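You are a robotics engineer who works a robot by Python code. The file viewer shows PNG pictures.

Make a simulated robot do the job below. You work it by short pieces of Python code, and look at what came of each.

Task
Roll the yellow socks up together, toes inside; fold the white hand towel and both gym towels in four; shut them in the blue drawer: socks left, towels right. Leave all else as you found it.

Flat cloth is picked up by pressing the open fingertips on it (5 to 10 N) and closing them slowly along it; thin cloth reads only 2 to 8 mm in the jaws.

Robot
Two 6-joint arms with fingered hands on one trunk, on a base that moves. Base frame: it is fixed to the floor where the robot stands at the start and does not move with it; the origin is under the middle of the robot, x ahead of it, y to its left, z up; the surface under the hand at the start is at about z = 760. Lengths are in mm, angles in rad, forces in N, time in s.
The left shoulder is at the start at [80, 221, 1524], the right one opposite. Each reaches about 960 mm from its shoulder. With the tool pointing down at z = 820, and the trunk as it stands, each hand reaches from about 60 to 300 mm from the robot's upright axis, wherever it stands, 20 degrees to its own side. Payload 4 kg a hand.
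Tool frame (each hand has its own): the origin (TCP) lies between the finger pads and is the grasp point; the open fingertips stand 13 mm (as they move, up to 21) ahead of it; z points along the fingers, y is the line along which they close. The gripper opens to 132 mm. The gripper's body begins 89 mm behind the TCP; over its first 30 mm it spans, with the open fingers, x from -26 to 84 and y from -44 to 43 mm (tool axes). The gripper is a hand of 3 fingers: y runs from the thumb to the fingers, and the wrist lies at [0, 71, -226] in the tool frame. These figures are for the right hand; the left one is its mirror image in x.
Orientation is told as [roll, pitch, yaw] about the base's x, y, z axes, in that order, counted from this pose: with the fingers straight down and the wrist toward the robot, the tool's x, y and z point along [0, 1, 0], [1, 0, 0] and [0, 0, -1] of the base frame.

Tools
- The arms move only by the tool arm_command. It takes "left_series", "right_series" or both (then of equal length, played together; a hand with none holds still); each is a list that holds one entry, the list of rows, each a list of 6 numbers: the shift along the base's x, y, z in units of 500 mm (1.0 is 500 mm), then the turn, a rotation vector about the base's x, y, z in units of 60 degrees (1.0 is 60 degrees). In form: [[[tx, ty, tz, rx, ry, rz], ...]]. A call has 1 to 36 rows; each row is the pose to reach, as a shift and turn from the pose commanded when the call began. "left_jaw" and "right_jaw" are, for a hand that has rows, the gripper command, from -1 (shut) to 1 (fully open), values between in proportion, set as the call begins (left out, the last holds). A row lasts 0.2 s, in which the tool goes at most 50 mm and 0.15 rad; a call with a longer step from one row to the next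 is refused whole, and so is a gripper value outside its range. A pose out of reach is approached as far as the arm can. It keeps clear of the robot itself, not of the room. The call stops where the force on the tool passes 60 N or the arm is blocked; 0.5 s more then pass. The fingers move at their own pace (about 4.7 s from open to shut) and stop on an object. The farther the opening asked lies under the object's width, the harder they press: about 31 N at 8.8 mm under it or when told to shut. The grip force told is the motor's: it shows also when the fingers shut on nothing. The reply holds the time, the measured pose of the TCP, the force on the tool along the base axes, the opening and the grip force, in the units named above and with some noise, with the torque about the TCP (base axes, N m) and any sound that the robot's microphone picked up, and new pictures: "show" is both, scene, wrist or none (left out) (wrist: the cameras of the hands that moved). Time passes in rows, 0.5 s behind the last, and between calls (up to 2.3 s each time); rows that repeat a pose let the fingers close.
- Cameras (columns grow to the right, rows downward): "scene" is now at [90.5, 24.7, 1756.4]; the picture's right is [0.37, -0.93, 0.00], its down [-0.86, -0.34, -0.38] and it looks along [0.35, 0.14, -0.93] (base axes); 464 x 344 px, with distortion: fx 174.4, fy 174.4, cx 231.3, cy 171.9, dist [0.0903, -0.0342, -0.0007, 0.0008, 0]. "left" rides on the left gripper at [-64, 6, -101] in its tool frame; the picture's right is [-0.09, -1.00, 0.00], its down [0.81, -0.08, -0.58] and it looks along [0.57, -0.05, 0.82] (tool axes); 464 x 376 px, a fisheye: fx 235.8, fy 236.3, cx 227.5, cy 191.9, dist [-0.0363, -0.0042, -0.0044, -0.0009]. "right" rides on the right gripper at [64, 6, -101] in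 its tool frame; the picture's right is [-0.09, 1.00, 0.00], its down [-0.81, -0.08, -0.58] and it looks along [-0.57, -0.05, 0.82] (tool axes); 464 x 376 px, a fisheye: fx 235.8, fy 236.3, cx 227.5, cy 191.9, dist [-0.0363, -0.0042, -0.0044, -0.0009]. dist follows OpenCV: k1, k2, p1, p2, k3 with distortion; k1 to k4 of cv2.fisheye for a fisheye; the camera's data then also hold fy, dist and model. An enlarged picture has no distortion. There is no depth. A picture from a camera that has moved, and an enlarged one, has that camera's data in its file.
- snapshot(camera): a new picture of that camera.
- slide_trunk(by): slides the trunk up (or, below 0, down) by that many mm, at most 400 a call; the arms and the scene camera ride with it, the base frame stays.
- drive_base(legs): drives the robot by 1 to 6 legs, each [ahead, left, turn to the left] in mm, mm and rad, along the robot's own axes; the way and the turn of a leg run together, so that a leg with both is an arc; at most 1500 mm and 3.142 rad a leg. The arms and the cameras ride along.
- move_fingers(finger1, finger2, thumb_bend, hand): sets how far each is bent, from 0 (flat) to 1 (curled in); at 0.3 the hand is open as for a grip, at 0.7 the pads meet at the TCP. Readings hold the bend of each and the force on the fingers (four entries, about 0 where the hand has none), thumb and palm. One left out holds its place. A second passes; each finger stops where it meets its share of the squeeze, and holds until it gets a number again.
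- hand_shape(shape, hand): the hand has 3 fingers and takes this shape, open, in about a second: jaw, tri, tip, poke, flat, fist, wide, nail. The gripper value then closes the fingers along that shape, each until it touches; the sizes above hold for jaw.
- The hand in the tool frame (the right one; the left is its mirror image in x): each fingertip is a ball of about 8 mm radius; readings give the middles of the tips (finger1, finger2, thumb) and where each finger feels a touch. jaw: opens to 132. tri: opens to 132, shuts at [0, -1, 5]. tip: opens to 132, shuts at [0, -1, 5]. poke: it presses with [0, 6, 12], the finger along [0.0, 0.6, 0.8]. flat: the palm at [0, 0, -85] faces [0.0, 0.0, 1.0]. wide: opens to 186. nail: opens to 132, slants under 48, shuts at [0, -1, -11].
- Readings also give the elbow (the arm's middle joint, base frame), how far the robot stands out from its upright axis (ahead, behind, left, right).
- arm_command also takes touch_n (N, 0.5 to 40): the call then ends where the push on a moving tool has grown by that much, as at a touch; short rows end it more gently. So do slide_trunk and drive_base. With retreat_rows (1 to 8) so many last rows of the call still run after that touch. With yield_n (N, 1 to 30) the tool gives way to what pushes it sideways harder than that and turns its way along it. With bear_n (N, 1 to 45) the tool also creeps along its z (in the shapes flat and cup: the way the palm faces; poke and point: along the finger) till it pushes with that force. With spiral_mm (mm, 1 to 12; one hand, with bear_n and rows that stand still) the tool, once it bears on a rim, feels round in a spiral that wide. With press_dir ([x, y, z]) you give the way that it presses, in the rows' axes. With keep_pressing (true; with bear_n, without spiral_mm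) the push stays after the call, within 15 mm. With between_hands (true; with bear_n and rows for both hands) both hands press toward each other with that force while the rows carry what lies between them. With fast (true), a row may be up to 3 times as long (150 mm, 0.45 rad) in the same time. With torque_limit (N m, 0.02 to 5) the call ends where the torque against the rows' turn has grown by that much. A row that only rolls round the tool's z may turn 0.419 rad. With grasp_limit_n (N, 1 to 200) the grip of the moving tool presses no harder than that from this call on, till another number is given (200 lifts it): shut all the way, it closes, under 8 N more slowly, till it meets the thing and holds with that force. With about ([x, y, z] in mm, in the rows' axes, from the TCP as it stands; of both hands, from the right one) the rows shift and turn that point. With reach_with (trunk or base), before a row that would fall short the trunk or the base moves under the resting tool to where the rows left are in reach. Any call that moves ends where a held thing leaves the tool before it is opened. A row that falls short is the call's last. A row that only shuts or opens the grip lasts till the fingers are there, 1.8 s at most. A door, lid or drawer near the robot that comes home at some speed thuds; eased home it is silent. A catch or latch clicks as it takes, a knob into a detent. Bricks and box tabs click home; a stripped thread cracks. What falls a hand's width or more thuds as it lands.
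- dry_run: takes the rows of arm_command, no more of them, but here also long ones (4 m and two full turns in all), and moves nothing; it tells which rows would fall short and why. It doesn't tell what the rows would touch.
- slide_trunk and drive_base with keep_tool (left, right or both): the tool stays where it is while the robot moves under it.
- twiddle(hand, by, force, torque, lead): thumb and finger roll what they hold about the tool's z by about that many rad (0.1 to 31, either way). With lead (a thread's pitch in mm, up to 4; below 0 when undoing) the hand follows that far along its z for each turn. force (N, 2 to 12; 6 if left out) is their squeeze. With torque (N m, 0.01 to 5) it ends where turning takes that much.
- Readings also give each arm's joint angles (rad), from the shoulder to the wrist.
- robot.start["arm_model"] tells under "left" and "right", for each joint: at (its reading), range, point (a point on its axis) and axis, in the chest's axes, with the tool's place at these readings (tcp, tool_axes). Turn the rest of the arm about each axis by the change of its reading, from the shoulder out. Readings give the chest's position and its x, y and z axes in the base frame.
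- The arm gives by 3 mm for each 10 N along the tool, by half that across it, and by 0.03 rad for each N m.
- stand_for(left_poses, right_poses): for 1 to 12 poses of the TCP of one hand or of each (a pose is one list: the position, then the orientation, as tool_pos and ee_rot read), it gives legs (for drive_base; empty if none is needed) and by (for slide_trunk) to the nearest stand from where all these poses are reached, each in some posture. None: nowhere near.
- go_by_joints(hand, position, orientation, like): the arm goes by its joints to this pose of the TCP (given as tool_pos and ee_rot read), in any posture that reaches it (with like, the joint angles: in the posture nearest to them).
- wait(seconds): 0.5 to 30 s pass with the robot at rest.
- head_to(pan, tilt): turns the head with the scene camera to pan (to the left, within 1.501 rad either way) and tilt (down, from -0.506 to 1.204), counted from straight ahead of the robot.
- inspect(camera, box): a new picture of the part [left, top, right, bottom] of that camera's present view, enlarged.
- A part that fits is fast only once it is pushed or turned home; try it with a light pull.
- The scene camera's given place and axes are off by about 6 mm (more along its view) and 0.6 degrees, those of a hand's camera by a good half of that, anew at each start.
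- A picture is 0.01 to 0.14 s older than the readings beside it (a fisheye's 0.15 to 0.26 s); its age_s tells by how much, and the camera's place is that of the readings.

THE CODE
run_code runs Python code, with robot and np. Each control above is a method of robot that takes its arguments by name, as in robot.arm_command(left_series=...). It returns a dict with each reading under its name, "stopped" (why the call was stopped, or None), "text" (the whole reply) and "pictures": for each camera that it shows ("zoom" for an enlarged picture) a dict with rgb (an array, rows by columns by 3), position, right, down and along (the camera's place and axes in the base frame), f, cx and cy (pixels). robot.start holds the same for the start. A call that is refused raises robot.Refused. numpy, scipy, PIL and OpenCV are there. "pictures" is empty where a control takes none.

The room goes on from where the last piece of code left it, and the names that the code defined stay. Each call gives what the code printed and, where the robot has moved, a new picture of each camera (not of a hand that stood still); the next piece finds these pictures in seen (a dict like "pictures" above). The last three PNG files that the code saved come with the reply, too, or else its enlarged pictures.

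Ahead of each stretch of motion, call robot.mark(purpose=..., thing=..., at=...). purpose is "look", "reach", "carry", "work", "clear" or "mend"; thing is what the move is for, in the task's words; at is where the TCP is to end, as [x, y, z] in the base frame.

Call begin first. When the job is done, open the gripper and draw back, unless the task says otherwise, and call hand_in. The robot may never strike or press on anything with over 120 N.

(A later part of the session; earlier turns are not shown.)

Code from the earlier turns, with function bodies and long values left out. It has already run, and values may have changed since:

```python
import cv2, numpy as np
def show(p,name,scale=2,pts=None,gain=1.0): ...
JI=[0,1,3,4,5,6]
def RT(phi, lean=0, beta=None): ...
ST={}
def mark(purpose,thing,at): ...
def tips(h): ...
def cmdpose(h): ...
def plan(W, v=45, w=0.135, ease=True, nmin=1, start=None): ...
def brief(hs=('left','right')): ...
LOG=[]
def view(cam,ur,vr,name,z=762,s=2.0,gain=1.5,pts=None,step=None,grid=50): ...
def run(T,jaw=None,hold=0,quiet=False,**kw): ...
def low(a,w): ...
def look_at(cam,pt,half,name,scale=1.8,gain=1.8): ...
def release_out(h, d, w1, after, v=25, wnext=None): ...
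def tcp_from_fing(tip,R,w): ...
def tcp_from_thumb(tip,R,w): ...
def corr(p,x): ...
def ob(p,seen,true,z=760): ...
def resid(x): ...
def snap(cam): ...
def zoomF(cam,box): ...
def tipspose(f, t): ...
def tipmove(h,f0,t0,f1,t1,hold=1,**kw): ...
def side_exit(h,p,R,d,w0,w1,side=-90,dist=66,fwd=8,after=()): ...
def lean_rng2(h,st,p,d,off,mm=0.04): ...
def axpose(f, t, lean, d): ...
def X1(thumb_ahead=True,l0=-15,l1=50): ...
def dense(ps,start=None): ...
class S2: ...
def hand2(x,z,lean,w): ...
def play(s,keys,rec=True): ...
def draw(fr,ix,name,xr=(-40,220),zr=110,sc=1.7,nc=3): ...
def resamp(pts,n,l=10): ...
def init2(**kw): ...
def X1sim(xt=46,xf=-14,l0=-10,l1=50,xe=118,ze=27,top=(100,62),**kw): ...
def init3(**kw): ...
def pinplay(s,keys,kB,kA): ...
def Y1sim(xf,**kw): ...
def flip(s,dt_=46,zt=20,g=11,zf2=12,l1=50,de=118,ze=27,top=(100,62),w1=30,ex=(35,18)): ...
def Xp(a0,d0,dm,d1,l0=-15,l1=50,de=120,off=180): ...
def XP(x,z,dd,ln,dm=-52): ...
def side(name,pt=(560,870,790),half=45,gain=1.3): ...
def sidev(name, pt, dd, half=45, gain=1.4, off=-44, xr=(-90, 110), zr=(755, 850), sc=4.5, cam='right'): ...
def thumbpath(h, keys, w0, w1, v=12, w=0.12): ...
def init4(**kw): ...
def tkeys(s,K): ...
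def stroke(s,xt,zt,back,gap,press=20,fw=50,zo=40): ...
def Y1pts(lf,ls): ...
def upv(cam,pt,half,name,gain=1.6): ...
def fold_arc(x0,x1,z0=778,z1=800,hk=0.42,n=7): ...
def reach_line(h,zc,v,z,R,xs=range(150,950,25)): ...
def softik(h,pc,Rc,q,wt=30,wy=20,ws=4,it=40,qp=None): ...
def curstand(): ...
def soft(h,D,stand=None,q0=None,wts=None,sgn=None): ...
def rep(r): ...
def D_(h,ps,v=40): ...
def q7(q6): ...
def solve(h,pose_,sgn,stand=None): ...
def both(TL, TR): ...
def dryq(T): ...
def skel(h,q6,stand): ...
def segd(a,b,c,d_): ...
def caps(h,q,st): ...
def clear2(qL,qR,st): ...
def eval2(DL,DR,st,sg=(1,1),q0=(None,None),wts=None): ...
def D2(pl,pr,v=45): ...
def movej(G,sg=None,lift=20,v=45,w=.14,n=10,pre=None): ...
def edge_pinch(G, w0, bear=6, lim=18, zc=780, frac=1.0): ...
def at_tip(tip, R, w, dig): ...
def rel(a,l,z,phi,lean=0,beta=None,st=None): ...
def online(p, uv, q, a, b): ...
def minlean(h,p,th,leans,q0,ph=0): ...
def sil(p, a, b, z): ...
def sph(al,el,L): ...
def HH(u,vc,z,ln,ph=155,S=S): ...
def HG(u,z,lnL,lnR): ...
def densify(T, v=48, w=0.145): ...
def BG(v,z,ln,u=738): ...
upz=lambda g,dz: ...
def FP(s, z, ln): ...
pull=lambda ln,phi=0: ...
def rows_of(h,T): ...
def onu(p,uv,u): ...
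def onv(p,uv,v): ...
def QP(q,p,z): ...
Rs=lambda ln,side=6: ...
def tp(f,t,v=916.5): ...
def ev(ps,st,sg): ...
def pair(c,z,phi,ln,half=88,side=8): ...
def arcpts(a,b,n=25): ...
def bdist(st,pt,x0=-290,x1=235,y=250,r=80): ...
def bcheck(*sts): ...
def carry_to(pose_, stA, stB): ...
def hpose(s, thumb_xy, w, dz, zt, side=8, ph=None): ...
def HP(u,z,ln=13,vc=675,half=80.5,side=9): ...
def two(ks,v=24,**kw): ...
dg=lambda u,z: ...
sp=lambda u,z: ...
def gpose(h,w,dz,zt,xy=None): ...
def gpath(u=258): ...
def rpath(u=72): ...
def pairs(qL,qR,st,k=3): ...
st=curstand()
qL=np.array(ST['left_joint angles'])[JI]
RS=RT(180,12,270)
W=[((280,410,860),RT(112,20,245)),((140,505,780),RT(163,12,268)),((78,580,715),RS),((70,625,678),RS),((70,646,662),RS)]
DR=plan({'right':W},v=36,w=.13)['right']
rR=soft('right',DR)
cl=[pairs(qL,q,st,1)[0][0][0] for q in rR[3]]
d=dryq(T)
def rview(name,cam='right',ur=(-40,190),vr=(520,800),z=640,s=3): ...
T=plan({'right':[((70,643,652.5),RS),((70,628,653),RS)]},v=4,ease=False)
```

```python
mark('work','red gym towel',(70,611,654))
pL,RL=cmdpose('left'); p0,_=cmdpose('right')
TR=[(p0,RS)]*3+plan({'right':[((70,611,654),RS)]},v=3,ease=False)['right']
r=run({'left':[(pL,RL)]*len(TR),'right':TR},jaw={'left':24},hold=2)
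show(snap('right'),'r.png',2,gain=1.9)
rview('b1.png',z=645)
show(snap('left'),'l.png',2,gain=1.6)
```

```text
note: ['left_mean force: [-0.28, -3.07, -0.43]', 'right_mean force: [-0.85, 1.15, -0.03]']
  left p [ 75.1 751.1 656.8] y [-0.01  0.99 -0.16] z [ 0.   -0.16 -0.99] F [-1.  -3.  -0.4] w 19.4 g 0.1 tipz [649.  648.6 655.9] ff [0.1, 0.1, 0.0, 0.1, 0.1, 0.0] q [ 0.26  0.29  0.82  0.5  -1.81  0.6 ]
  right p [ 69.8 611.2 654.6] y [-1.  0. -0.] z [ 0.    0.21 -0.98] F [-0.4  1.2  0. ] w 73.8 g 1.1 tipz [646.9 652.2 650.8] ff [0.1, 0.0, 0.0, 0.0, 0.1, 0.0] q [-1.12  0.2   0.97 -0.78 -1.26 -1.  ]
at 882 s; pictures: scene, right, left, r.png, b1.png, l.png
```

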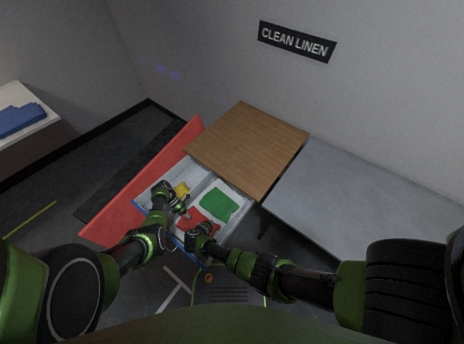

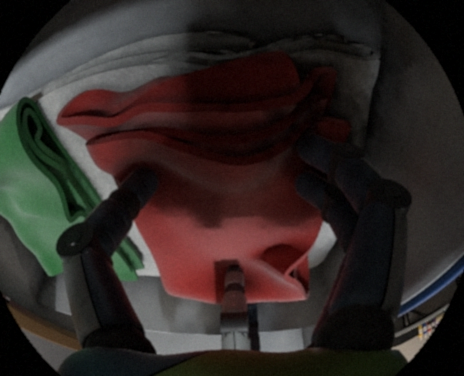

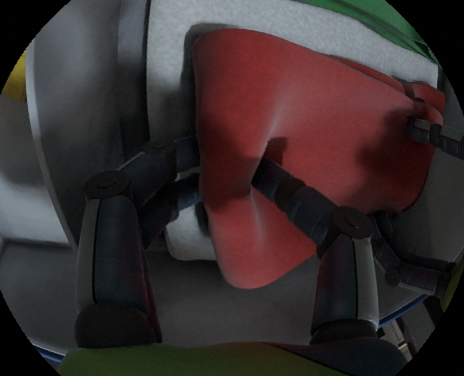

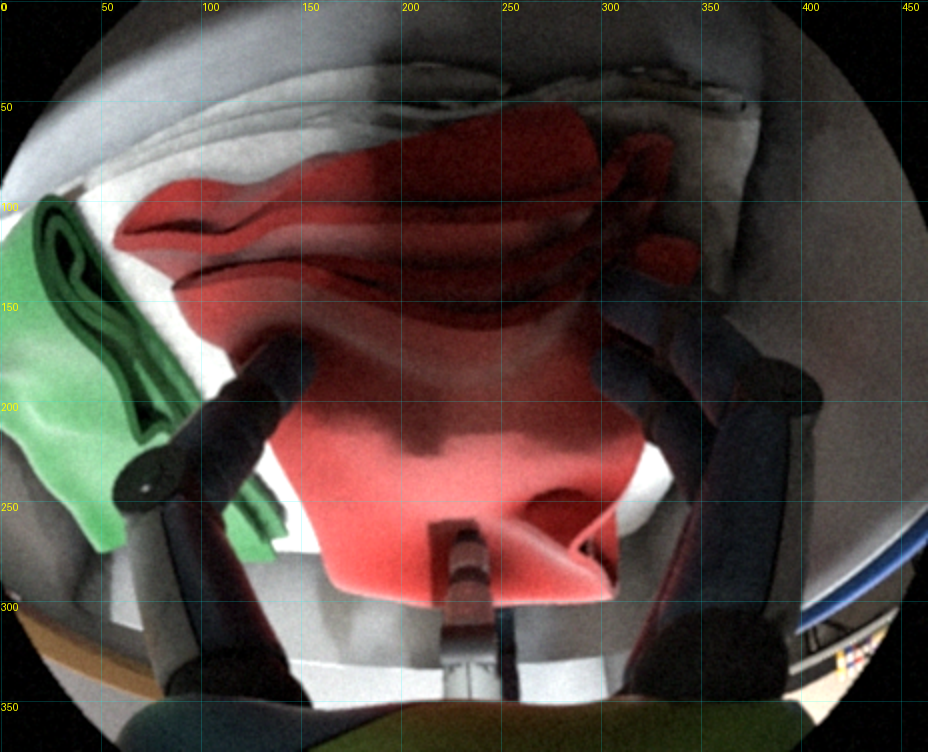

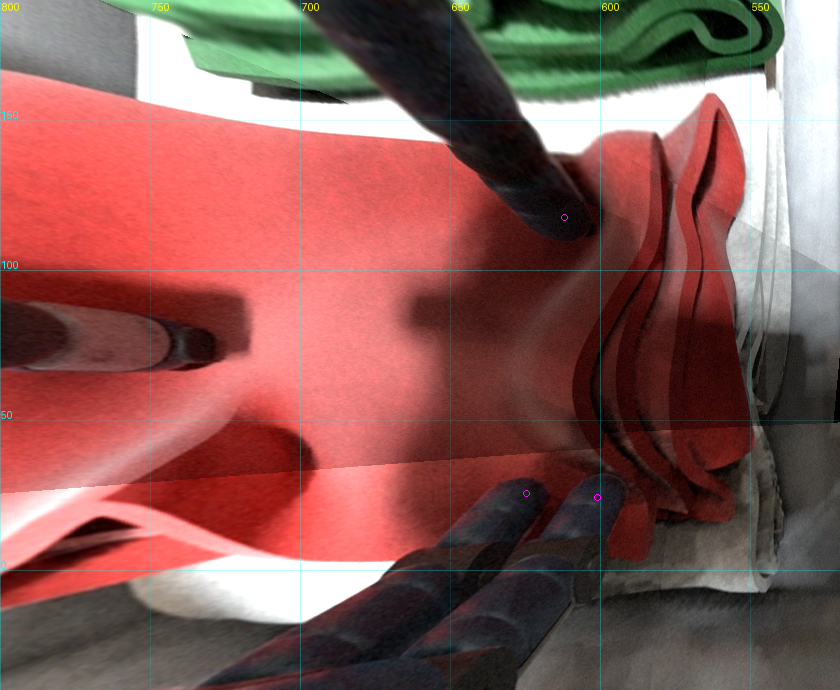

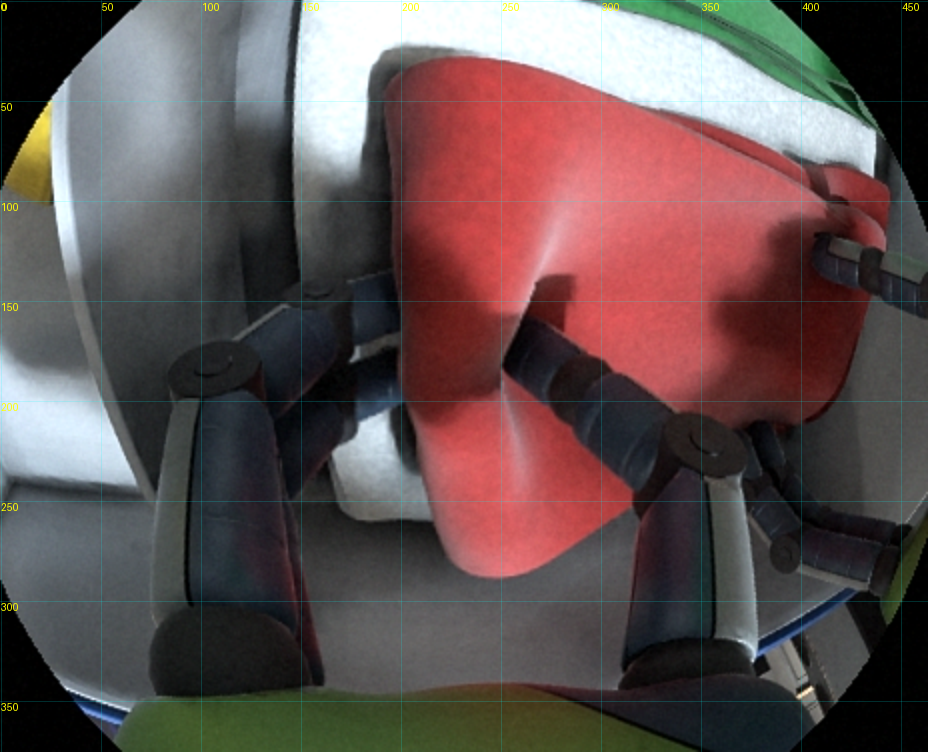

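```python
print(LOG[-1])
view('scene',(-100,460),(440,900),'a.png',z=640,s=1.7,gain=1.3)
z=zoomF('right',[40,20,400,260]); show(z,'r.png',2.2,gain=2.2)
```

```text
t: 882.5
left_tool_pos: [-69.6, 751.6, 656.8]
left_ee_rot: [-0.004, 0.157, 1.768]
left_force: [-0.4, -3.1, -0.4]
left_mean force: [-0.28, -3.07, -0.43]
left_ft_torque: [0.35, -0.14, 0.05]
left_gripper_width: 19.4
left_grasp_force: 0.1
left_shape: jaw
left_bend: [0.63, 0.64, 0.66]
left_finger forces: [0.1, 0.1, 0.0, 0.1, 0.1, 0.0]
left_fingertips: [[-11.9, 19.1, 4.9], [12.4, 18.4, 5.3], [0.0, -17.5, 3.7]]
left_joint angles: [0.258, 0.29, 0.0, 0.819, 0.496, -1.813, 0.595]
left_elbow: [-219.0, 593.0, 1056.0]
right_tool_pos: [-48.1, 613.3, 654.6]
right_ee_rot: [-0.209, 0.004, -2.953]
right_force: [-0.6, 1.1, 0.0]
right_mean force: [-0.85, 1.15, -0.03]
right_ft_torque: [0.1, 0.0, -0.02]
right_gripper_width: 73.8
right_grasp_force: 1.1
right_shape: jaw
right_bend: [0.48, 0.48, 0.48]
right_finger forces: [0.1, 0.0, 0.0, 0.0, 0.1, 0.0]
right_fingertips: [[11.9, 45.7, 5.2], [-12.4, 44.5, 4.9], [0.1, -47.6, 4.1]]
right_joint angles: [-1.119, 0.197, 0.0, 0.972, -0.775, -1.257, -0.995]
right_elbow: [8.0, 276.0, 1044.0]
left joints allow a turn about the tool's z of: [3.665, -2.269]
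right joints allow a turn about the tool's z of: [4.363, -1.396]
trunk travel left (down, up): [-657.0, 183.0]
robot x, y, heading: [-164.2, 257.9, 0.856]
stands out: [560.0, 290.0, 390.0, 320.0]
chest position: [-167.5, 261.9, 1404.7]
chest axes: [[0.6559, 0.7549, -0.0018], [-0.7549, 0.6559, -0.0011], [0.0003, 0.0021, 1.0]]
head pan, tilt: [0.002, 0.998]
at 882 s; pictures: a.png, r.png
```

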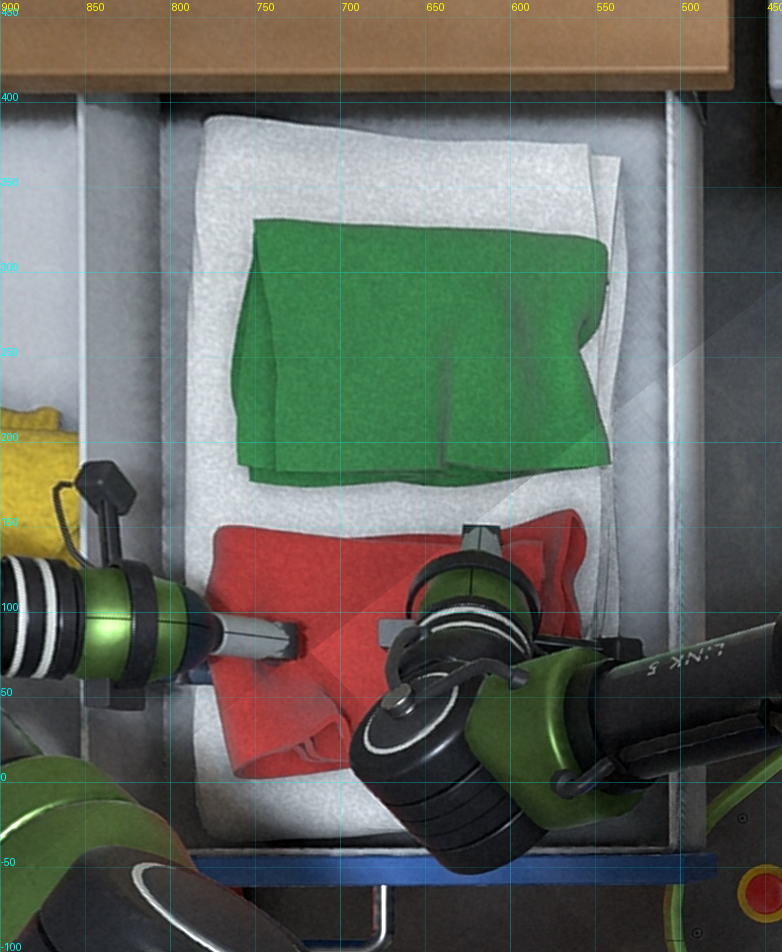

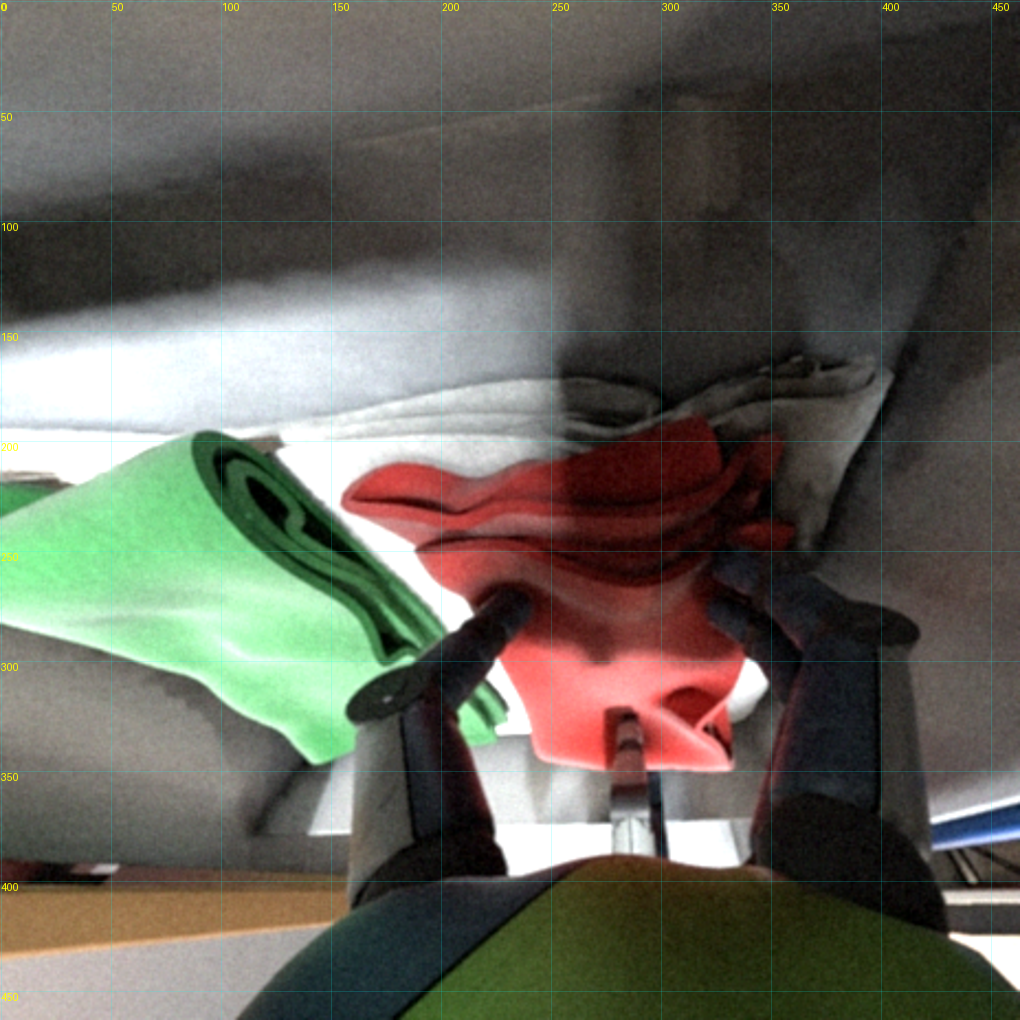

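```python
mark('clear','red gym towel',(75,747,658))
TL=plan({'left':[((75,747,658),RT(90,6,90))]},v=2,w=.02,nmin=6)['left']
TR=[cmdpose('right')]*len(TL)
r=run({'left':TL,'right':TR},jaw={'left':50,'right':98},hold=1)
show(snap('right'),'r.png',2,gain=1.9)
view('scene',(-100,460),(440,900),'a.png',z=640,s=1.7,gain=1.3)
show(snap('left'),'l.png',2,gain=1.6)
```

```text
left p [ 75.  746.9 657.7] y [-0.01  0.99 -0.11] z [ 0.   -0.11 -0.99] F [-0.8 -1.7 -0.6] w 49.1 g 0.1 tipz [649.5 648.6 657.8] ff [0.0, 0.0, 0.1, 0.0, 0.1, 0.0] q [ 0.24  0.24  0.92  0.48 -1.8   0.63]
  right p [ 70.5 611.1 654.1] y [-1.  0. -0.] z [ 0.01  0.21 -0.98] F [-0.5  0.2 -0.3] w 71.7 g 2.0 tipz [646.3 651.5 650. ] ff [0.0, 0.1, 0.0, 0.0, 0.0, 0.1] q [-1.12  0.2   0.97 -0.78 -1.25 -1.  ]
at 889 s; pictures: scene, right, left, r.png, a.png, l.png
```

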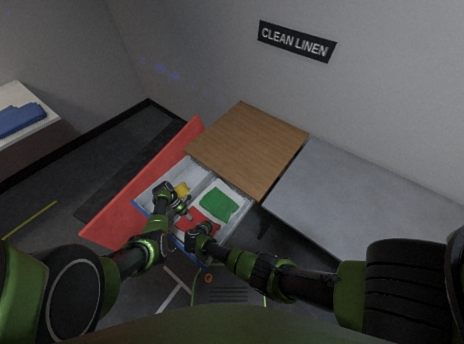

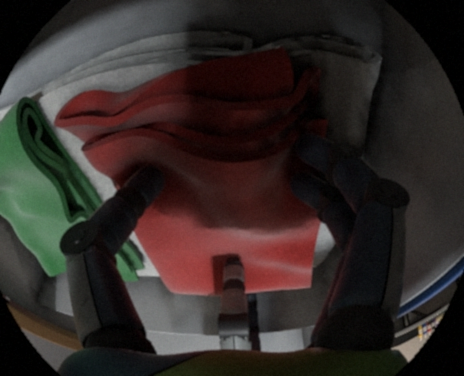

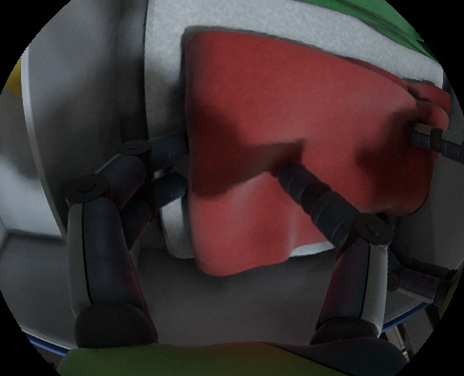

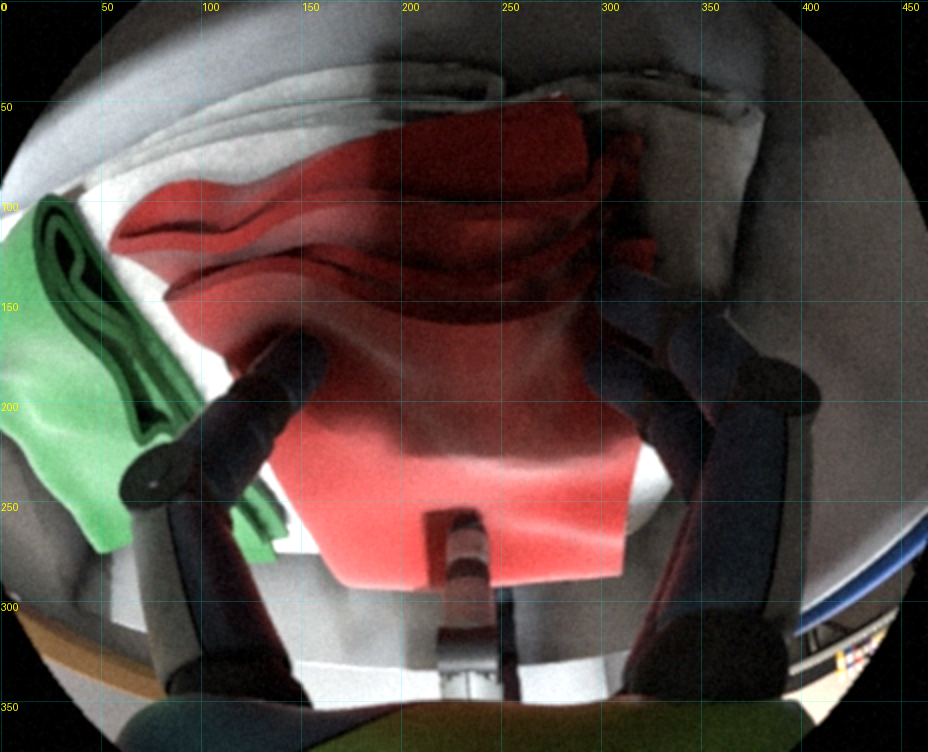

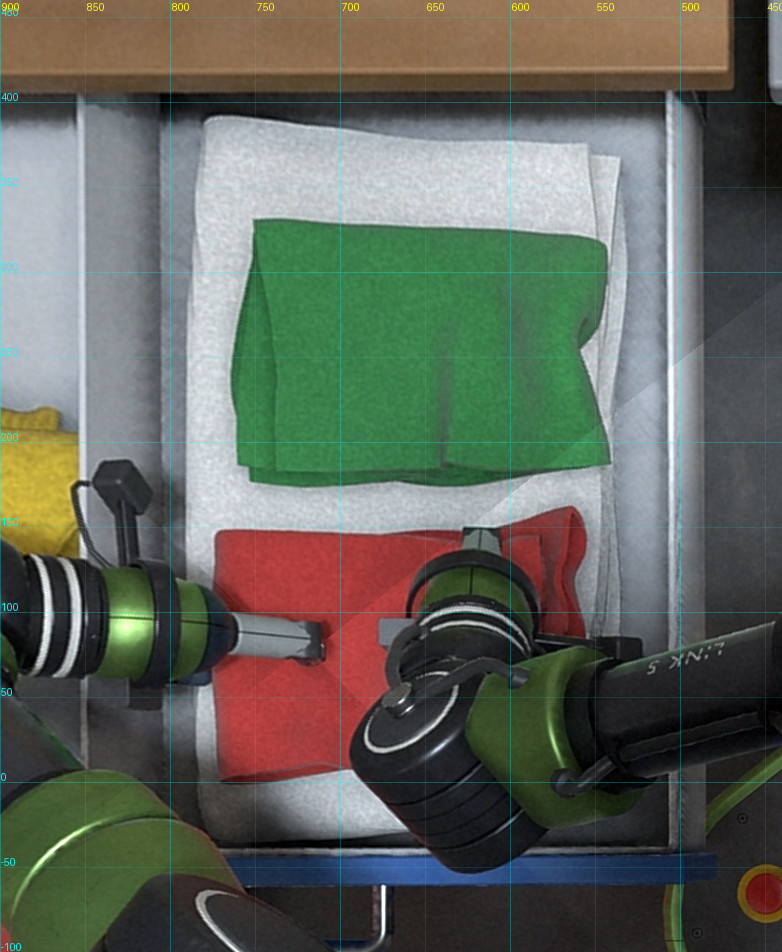

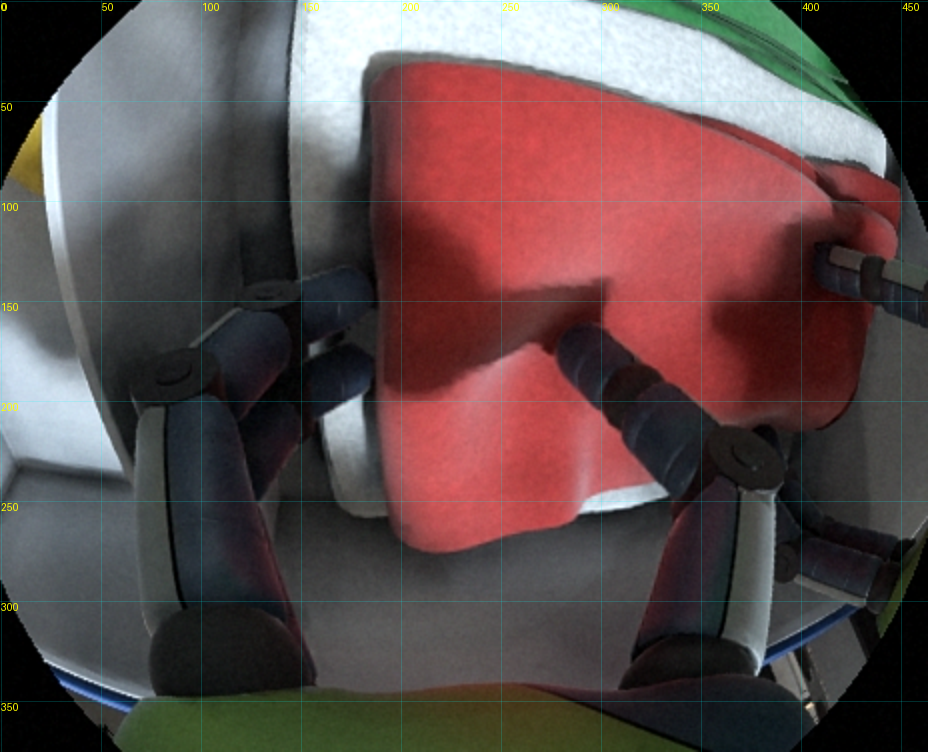

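```python
print([l for l in LOG[-1].split('\n') if l.startswith('right')])
mark('clear','red gym towel',(75,752,720))
TL=plan({'left':[((75,747,680),RT(90,4,90)),((75,752,720),RT(90,4,90))]},v=12)['left']
TR=[cmdpose('right')]*len(TL)
rl=soft('left',TL); print(rep(rl), pairs(rl[3][-1],np.array(ST['right_joint angles'])[JI],curstand())[0])
r=run({'left':rl[0],'right':TR},jaw={'right':108},hold=1)
show(snap('right'),'r.png',2,gain=1.9)
show(snap('left'),'l.png',2,gain=1.6)
```

```text
['right_tool_pos: [-47.4, 613.3, 654.1]', 'right_ee_rot: [-0.208, 0.005, -2.951]', 'right_force: [-0.5, 0.1, -0.3]', 'right_ft_torque: [0.06, -0.05, -0.02]', 'right_gripper_width: 71.7', 'right_grasp_force: 2.0', 'right_shape: jaw', 'right_bend: [0.47, 0.48, 0.49]', 'right_finger forces: [0.0, 0.1, 0.0, 0.0, 0.0, 0.1]', 'right_fingertips: [[11.9, 45.7, 5.2], [-11.8, 44.2, 4.9], [-0.6, -45.2, 4.5]]', 'right_joint angles: [-1.117, 0.197, 0.0, 0.969, -0.777, -1.255, -0.995]', 'right_elbow: [8.0, 276.0, 1045.0]', "right joints allow a turn about the tool's z of: [4.363, -1.396]"]
start dev [0. 0.] max tilt 6 yaw 8 end [ 6. -8.] perr 0.1 dq 0.09 [(40, 'fore1', 'fore2'), (44, 'fore1', 'wrist'), (50, 'fore2', 'fore2')]
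  left p [ 75.2 751.9 720.6] y [-0.14  0.99  0.02] z [ 0.04  0.02 -1.  ] F [-0.8 -1.4 -1.1] w 49.1 g 0.0 tipz [717.  715.1 716.4] ff [0.0, 0.0, 0.0, 0.0, 0.1, 0.0] q [ 0.23  0.05  1.38  0.52 -1.87  0.84]
  right p [ 70.5 611.1 654.1] y [-1.  0. -0.] z [ 0.01  0.21 -0.98] F [-0.2  0.1 -0.7] w 92.3 g 1.3 tipz [645.  650.6 649.5] ff [0.0, 0.0, 0.0, 0.0, 0.0, 0.0] q [-1.12  0.2   0.97 -0.78 -1.25 -1.  ]
at 892 s; pictures: scene, right, left, r.png, l.png
```

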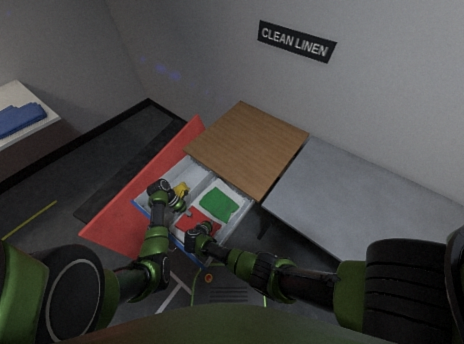

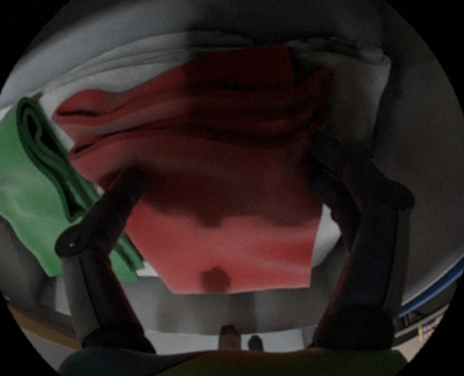

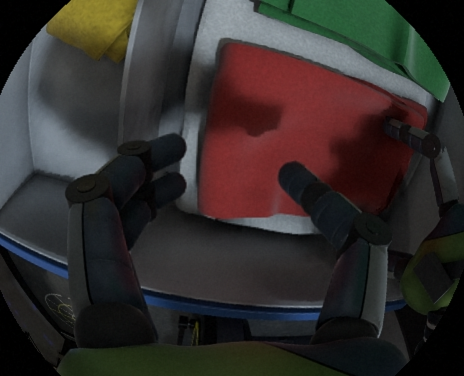

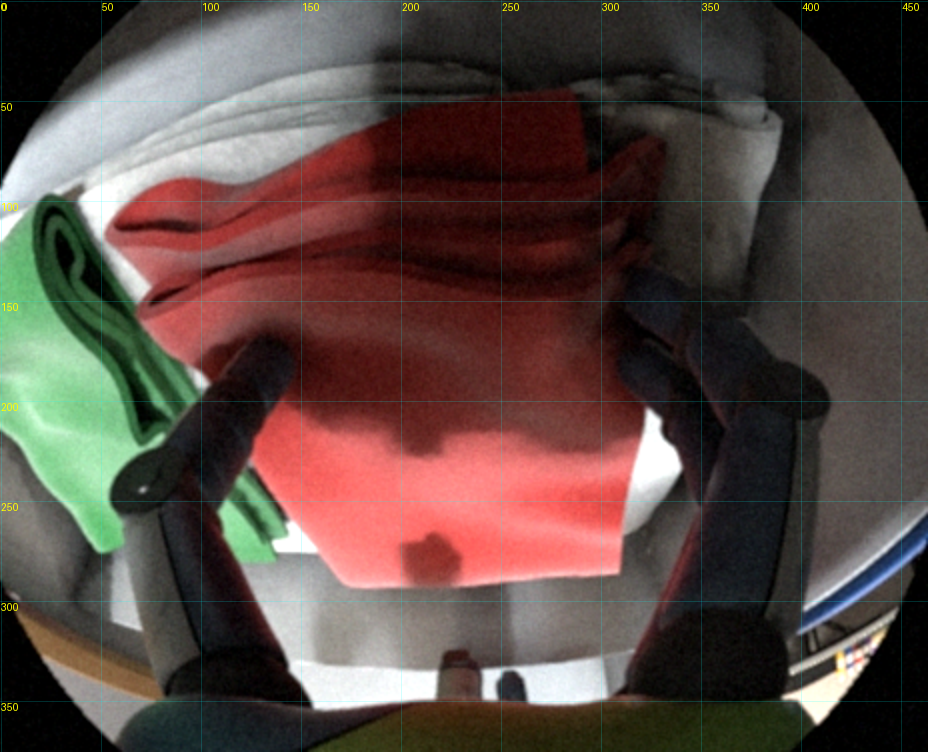

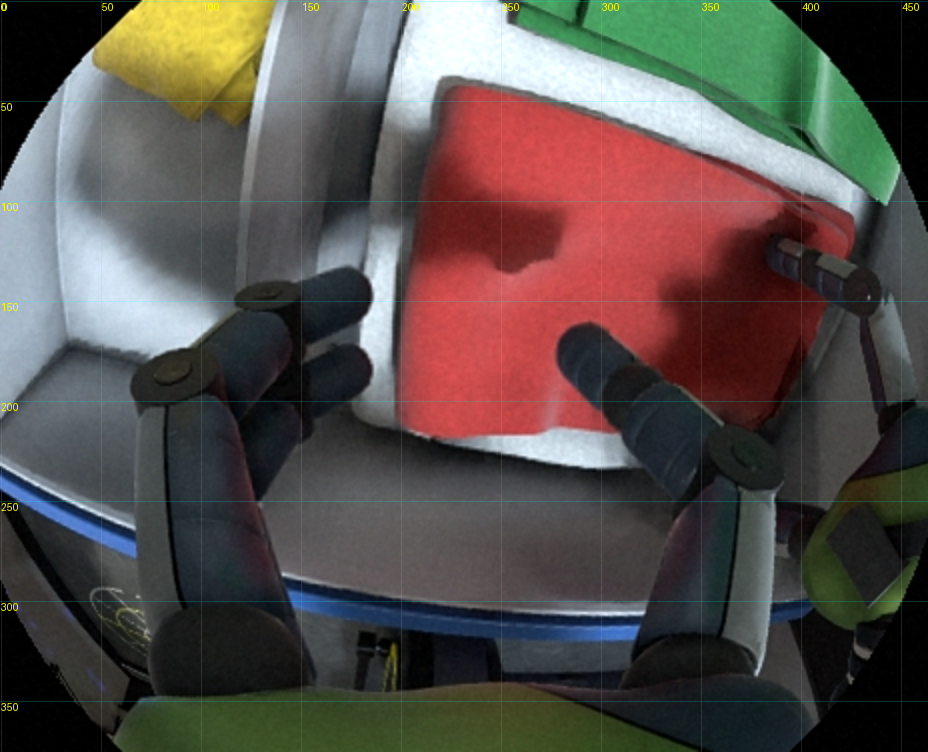

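```python
st=curstand()
WR=[((70,612,685),RS),((78,600,745),RT(178,10,270)),((150,510,800),RT(160,12,265)),((285,405,870),RT(112,20,245)),((370,320,920),RT(80,30,220))]
DR=plan({'right':WR},v=36,w=.13)['right']; rR=soft('right',DR); print(len(DR),rep(rR))
for phi,lean,beta,vv in ((90,50,180,680),(90,55,180,640),(90,45,180,700),(70,50,190,700),(90,50,200,700),(0,68,180,640)):
    RP=RT(phi,lean,beta)
    WL=[((45,755,772),RT(90,10,170)),((-70,740,790),RT((90+phi)/2,lean*.6,beta)),((-118,vv+15,745),RT(phi,lean*.9,beta)),((-100,vv,695),RP)]
    DL=plan({'left':WL},v=36,w=.12)['left']; rL=soft('left',DL); q0=q7(rL[3][-1])
    DP=plan({'left':[((362,vv,695),RP)]},start={'left':DL[-1]},v=36)['left']; r2=soft('left',DP,st,q0=q0)
    n=max(len(DL),len(DR)); qa=list(rL[3])+[rL[3][-1]]*(n-len(DL)); qb=list(rR[3])+[rR[3][-1]]*(n-len(DR))
    print(phi,lean,beta,vv,len(DL),rep(rL),'|',rep(r2),np.round(r2[3][[0,-1]],2).tolist(),min(clear2(a,b,st)[0] for a,b in zip(qa,qb)).round(),min(clear2(a,qb[-1],st)[0] for a in r2[3]).round())
```

```text
19 start dev [0. 0.] max tilt 15 yaw 5 end [15. -2.] perr 0.9 dq 0.16
90 50 180 680 11 start dev [ 3. -4.] max tilt 17 yaw 20 end [ 12. -12.] perr 0.2 dq 0.21 | start dev [ 10. -11.] max tilt 10 yaw 11 end [ 1. -2.] perr 0.2 dq 0.20 [[1.22, -0.36, 1.49, 0.51, -1.87, -0.53], [-0.11, 0.48, 0.39, 1.26, -1.09, -0.07]] 33.0 227.0
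90 55 180 640 12 start dev [ 3. -4.] max tilt 20 yaw 20 end [ 15. -11.] perr 0.3 dq 0.22 | start dev [ 13. -11.] max tilt 13 yaw 11 end [ 1. -1.] perr 0.2 dq 0.20 [[1.34, -0.45, 1.53, 0.45, -1.87, -0.69], [-0.17, 0.39, 0.49, 1.36, -1.07, -0.14]] 33.0 195.0
90 45 180 700 10 start dev [ 3. -4.] max tilt 16 yaw 19 end [ 11. -11.] perr 0.2 dq 0.23 | start dev [  9. -10.] max tilt 9 yaw 10 end [ 1. -2.] perr 0.1 dq 0.22 [[1.14, -0.32, 1.5, 0.52, -1.87, -0.42], [-0.09, 0.54, 0.34, 1.17, -1.09, 0.03]] 35.0 243.0
70 50 190 700 11 start dev [ 3. -4.] max tilt 11 yaw 12 end [ 0. -0.] perr 0.1 dq 0.30 | start dev [0. 0.] max tilt 0 yaw 0 end [ 0. -0.] perr 0.0 dq 0.16 [[1.13, -0.28, 1.45, 0.37, -1.82, -0.88], [-0.14, 0.39, 0.65, 0.87, -1.02, -0.03]] 34.0 255.0
90 50 200 700 10 start dev [ 3. -4.] max tilt 8 yaw 11 end [ 0. -0.] perr 0.1 dq 0.29 | start dev [0. 0.] max tilt 0 yaw 0 end [ 0. -0.] perr 0.0 dq 0.18 [[1.22, -0.32, 1.45, 0.5, -1.83, -0.66], [-0.18, 0.31, 0.74, 1.03, -0.87, 0.17]] 35.0 239.0
0 68 180 640 20 start dev [ 3. -4.] max tilt 11 yaw 13 end [ 0. -0.] perr 0.1 dq 0.21 | start dev [ 0. -0.] max tilt 1 yaw 1 end [0. 0.] perr 0.0 dq 0.26 [[1.44, -0.44, 1.48, 0.43, -1.33, -2.27], [-0.32, 0.2, 0.86, 0.28, -0.61, -0.54]] 35.0 193.0
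at 892 s; pictures: none, as the robot has not moved
```

```python
RP=RT(90,50,200); vv=700
WL=[((45,755,772),RT(90,10,170)),((-70,740,792),RT(90,30,200)),((-118,vv+12,748),RT(90,45,200)),((-103,vv,697),RP)]
DL=plan({'left':WL},v=22,w=.08)['left']; rL=soft('left',DL); print(len(DL),rep(rL))
print(np.round(RP,2)); 
for nm,pt in (('f1',(12,32,5)),('f2',(-12,32,5)),('th',(0,-33,4)),('k1',(12,60,-30)),('k2',(-12,60,-30)),('kt',(0,-60,-30)),('cam',(-84,6,-92))): print(nm,np.round(RP@np.array(pt,float)))
n=max(len(DL),len(DR)); TL=rL[0]+[rL[0][-1]]*(n-len(DL)); TR=rR[0]+[rR[0][-1]]*(n-len(DR))
qa=list(rL[3])+[rL[3][-1]]*(n-len(DL)); qb=list(rR[3])+[rR[3][-1]]*(n-len(DR)); cm=min(clear2(a,b,st)[0] for a,b in zip(qa,qb)); print(cm)
T=densify({'left':TL,'right':TR}); d=dryq(T); print(len(T['left']),d)
if all('every row' in x for x in d) and cm>20:
    mark('reach','blue drawer',(-103,vv,697))
    r=run(T,jaw={'left':30,'right':108})
    view('scene',(-100,460),(440,1050),'a.png',z=640,s=1.7,gain=1.3)
    look_at('scene',(70,650,640),27,'z.png',2.2,1.5)
    look_at('scene',(250,650,640),27,'z1.png',2.2,1.5)
```

```text
16 start dev [ 2. -2.] max tilt 8 yaw 12 end [ 0. -0.] perr 0.1 dq 0.17
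[[-0.68 -0.11  0.72]
 [ 0.11  0.96  0.26]
 [-0.72  0.26 -0.64]]
f1 [-8. 33. -3.]
f2 [ 8. 31. 14.]
th [  7. -31. -11.]
k1 [-37.  51.  26.]
k2 [-20.  48.  44.]
kt [-15. -65.   4.]
cam [ -9. -28. 121.]
22.72280949377111
20 ["left hand would fall short: row 9, 10, 11, 12, 13, 14, 15, 16, 17, 18, 19, 20 (row 9: the arm would meet the robot's body; short by 11.0 mm and 0.035 rad; another posture of the arm reaches the last pose; with reach_with the robot looks for a place from which the rows are in reach)"]
at 892 s; pictures: scene
```

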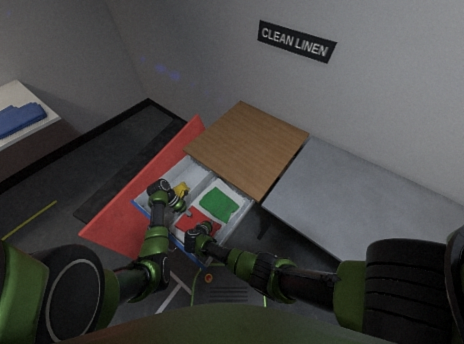

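```python
for phi,lean,beta,vv in ((90,50,200,740),(90,50,200,760),(90,45,195,760),(80,50,195,760),(90,50,205,780)):
    RP=RT(phi,lean,beta)
    WL=[((45,765,772),RT(90,10,170)),((-65,max(vv,765)+15,785),RT(90,28,beta)),((-108,vv+15,745),RT(phi,lean*.9,beta)),((-98,vv,697),RP)]
    DL=plan({'left':WL},v=24,w=.09)['left']; rL=soft('left',DL); q0=q7(rL[3][-1])
    DP=plan({'left':[((358,vv,697),RP)]},start={'left':DL[-1]},v=46)['left']; r2=soft('left',DP,st,q0=q0)
    T=densify({'left':rL[0]+r2[0]})
    print(phi,lean,beta,vv,len(DL),rep(rL),'|',rep(r2),np.round(r2[3][[0,-1]],2).tolist()); print('    ',dryq(T))
```

```text
90 50 200 740 14 start dev [ 2. -3.] max tilt 9 yaw 12 end [ 0. -0.] perr 0.1 dq 0.18 | start dev [0. 0.] max tilt 0 yaw 0 end [ 0. -0.] perr 0.0 dq 0.19 [[1.14, -0.24, 1.39, 0.55, -1.81, -0.59], [-0.1, 0.38, 0.64, 1.04, -0.92, 0.09]]
     ['every row is in reach']
90 50 200 760 14 start dev [ 2. -3.] max tilt 9 yaw 12 end [ 0. -0.] perr 0.1 dq 0.18 | start dev [0. 0.] max tilt 0 yaw 1 end [ 0. -1.] perr 0.0 dq 0.20 [[1.12, -0.19, 1.35, 0.57, -1.81, -0.57], [-0.06, 0.44, 0.54, 1.05, -0.92, 0.03]]
     ['every row is in reach']
90 45 195 760 14 start dev [ 2. -3.] max tilt 9 yaw 12 end [ 2. -2.] perr 0.1 dq 0.16 | start dev [ 0. -0.] max tilt 1 yaw 1 end [ 1. -1.] perr 0.0 dq 0.23 [[1.07, -0.16, 1.36, 0.53, -1.87, -0.46], [-0.05, 0.52, 0.44, 1.03, -0.99, 0.08]]
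     ['every row is in reach']
80 50 195 760 15 start dev [ 2. -3.] max tilt 9 yaw 12 end [ 0. -0.] perr 0.1 dq 0.19 | start dev [0. 0.] max tilt 1 yaw 1 end [ 1. -1.] perr 0.0 dq 0.22 [[1.09, -0.16, 1.34, 0.49, -1.82, -0.68], [-0.05, 0.49, 0.47, 0.97, -0.97, -0.07]]
     ['every row is in reach']
90 50 205 780 14 start dev [ 2. -3.] max tilt 9 yaw 12 end [ 0. -0.] perr 0.1 dq 0.18 | start dev [0. 0.] max tilt 0 yaw 1 end [ 0. -1.] perr 0.0 dq 0.21 [[1.1, -0.19, 1.36, 0.58, -1.74, -0.55], [-0.06, 0.45, 0.53, 0.99, -0.86, 0.06]]
     ['every row is in reach']
at 892 s; pictures: scene
```

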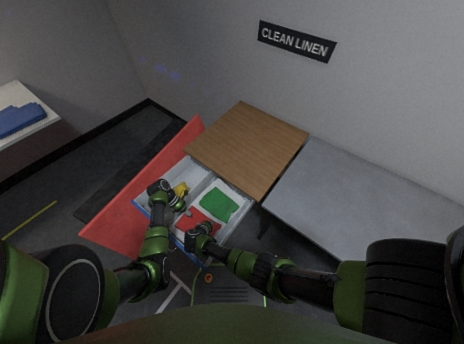

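```python
RP=RT(90,50,200); vv=753
WL=[((50,765,772),RT(90,10,170)),((-65,780,787),RT(90,28,200)),((-108,vv+15,745),RT(90,45,200)),((-98,vv,698),RP)]
DL=plan({'left':WL},v=22,w=.08)['left']; rL=soft('left',DL); print(len(DL),rep(rL))
WR=[((70,611,685),RS),((80,592,745),RT(178,12,270)),((150,505,800),RT(160,13,265)),((285,405,870),RT(112,20,245)),((370,320,920),RT(80,30,220))]
DR=plan({'right':WR},v=36,w=.13)['right']
DR=[((70,611,661),RS)]+DR[1:] if DR[0][0][2]>664 and False else DR
rR=soft('right',DR)
n=max(len(DL),len(DR)); TL=rL[0]+[rL[0][-1]]*(n-len(DL)); TR=rR[0]+[rR[0][-1]]*(n-len(DR))
qa=list(rL[3])+[rL[3][-1]]*(n-len(DL)); qb=list(rR[3])+[rR[3][-1]]*(n-len(DR)); cm=min(clear2(a,b,st)[0] for a,b in zip(qa,qb)); print(cm)
T=densify({'left':TL,'right':TR}); d=dryq(T); print(len(T['left']),d)
if all('every row' in x for x in d) and cm>20:
    mark('reach','blue drawer',(-98,vv,698))
    r=run(T,jaw={'left':30,'right':108})
    view('scene',(-100,460),(440,1050),'a.png',z=640,s=1.7,gain=1.3)
    look_at('scene',(70,650,640),27,'z.png',2.2,1.5)
    look_at('scene',(250,650,640),27,'z1.png',2.2,1.5)
```

```text
16 start dev [ 2. -2.] max tilt 9 yaw 12 end [ 0. -0.] perr 0.1 dq 0.15
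24.19012371996817
20 ['every row is in reach']
  left p [-97.8 752.3 698.6] y [-0.12  0.96  0.26] z [ 0.72  0.26 -0.64] F [-1.2 -1.5 -1.7] w 29.9 g 0.1 tipz [710.  693.2 690.3] ff [0.1, 0.0, 0.0, 0.0, 0.1, 0.1] q [ 1.22 -0.2   1.37  0.52 -1.86 -0.63]
  right p [370.9 319.5 920.4] y [-0.01  0.96  0.26] z [ 0.56  0.22 -0.8 ] F [-1.   1.1 -2.2] w 110.7 g 0.1 tipz [924.4 937.8 899.4] ff [0.0, 0.1, 0.0, 0.1, 0.0, 0.1] q [-0.17 -0.36  2.27 -0.71 -1.87 -0.69]
at 898 s; pictures: scene, right, left, a.png, z.png, z1.png
```

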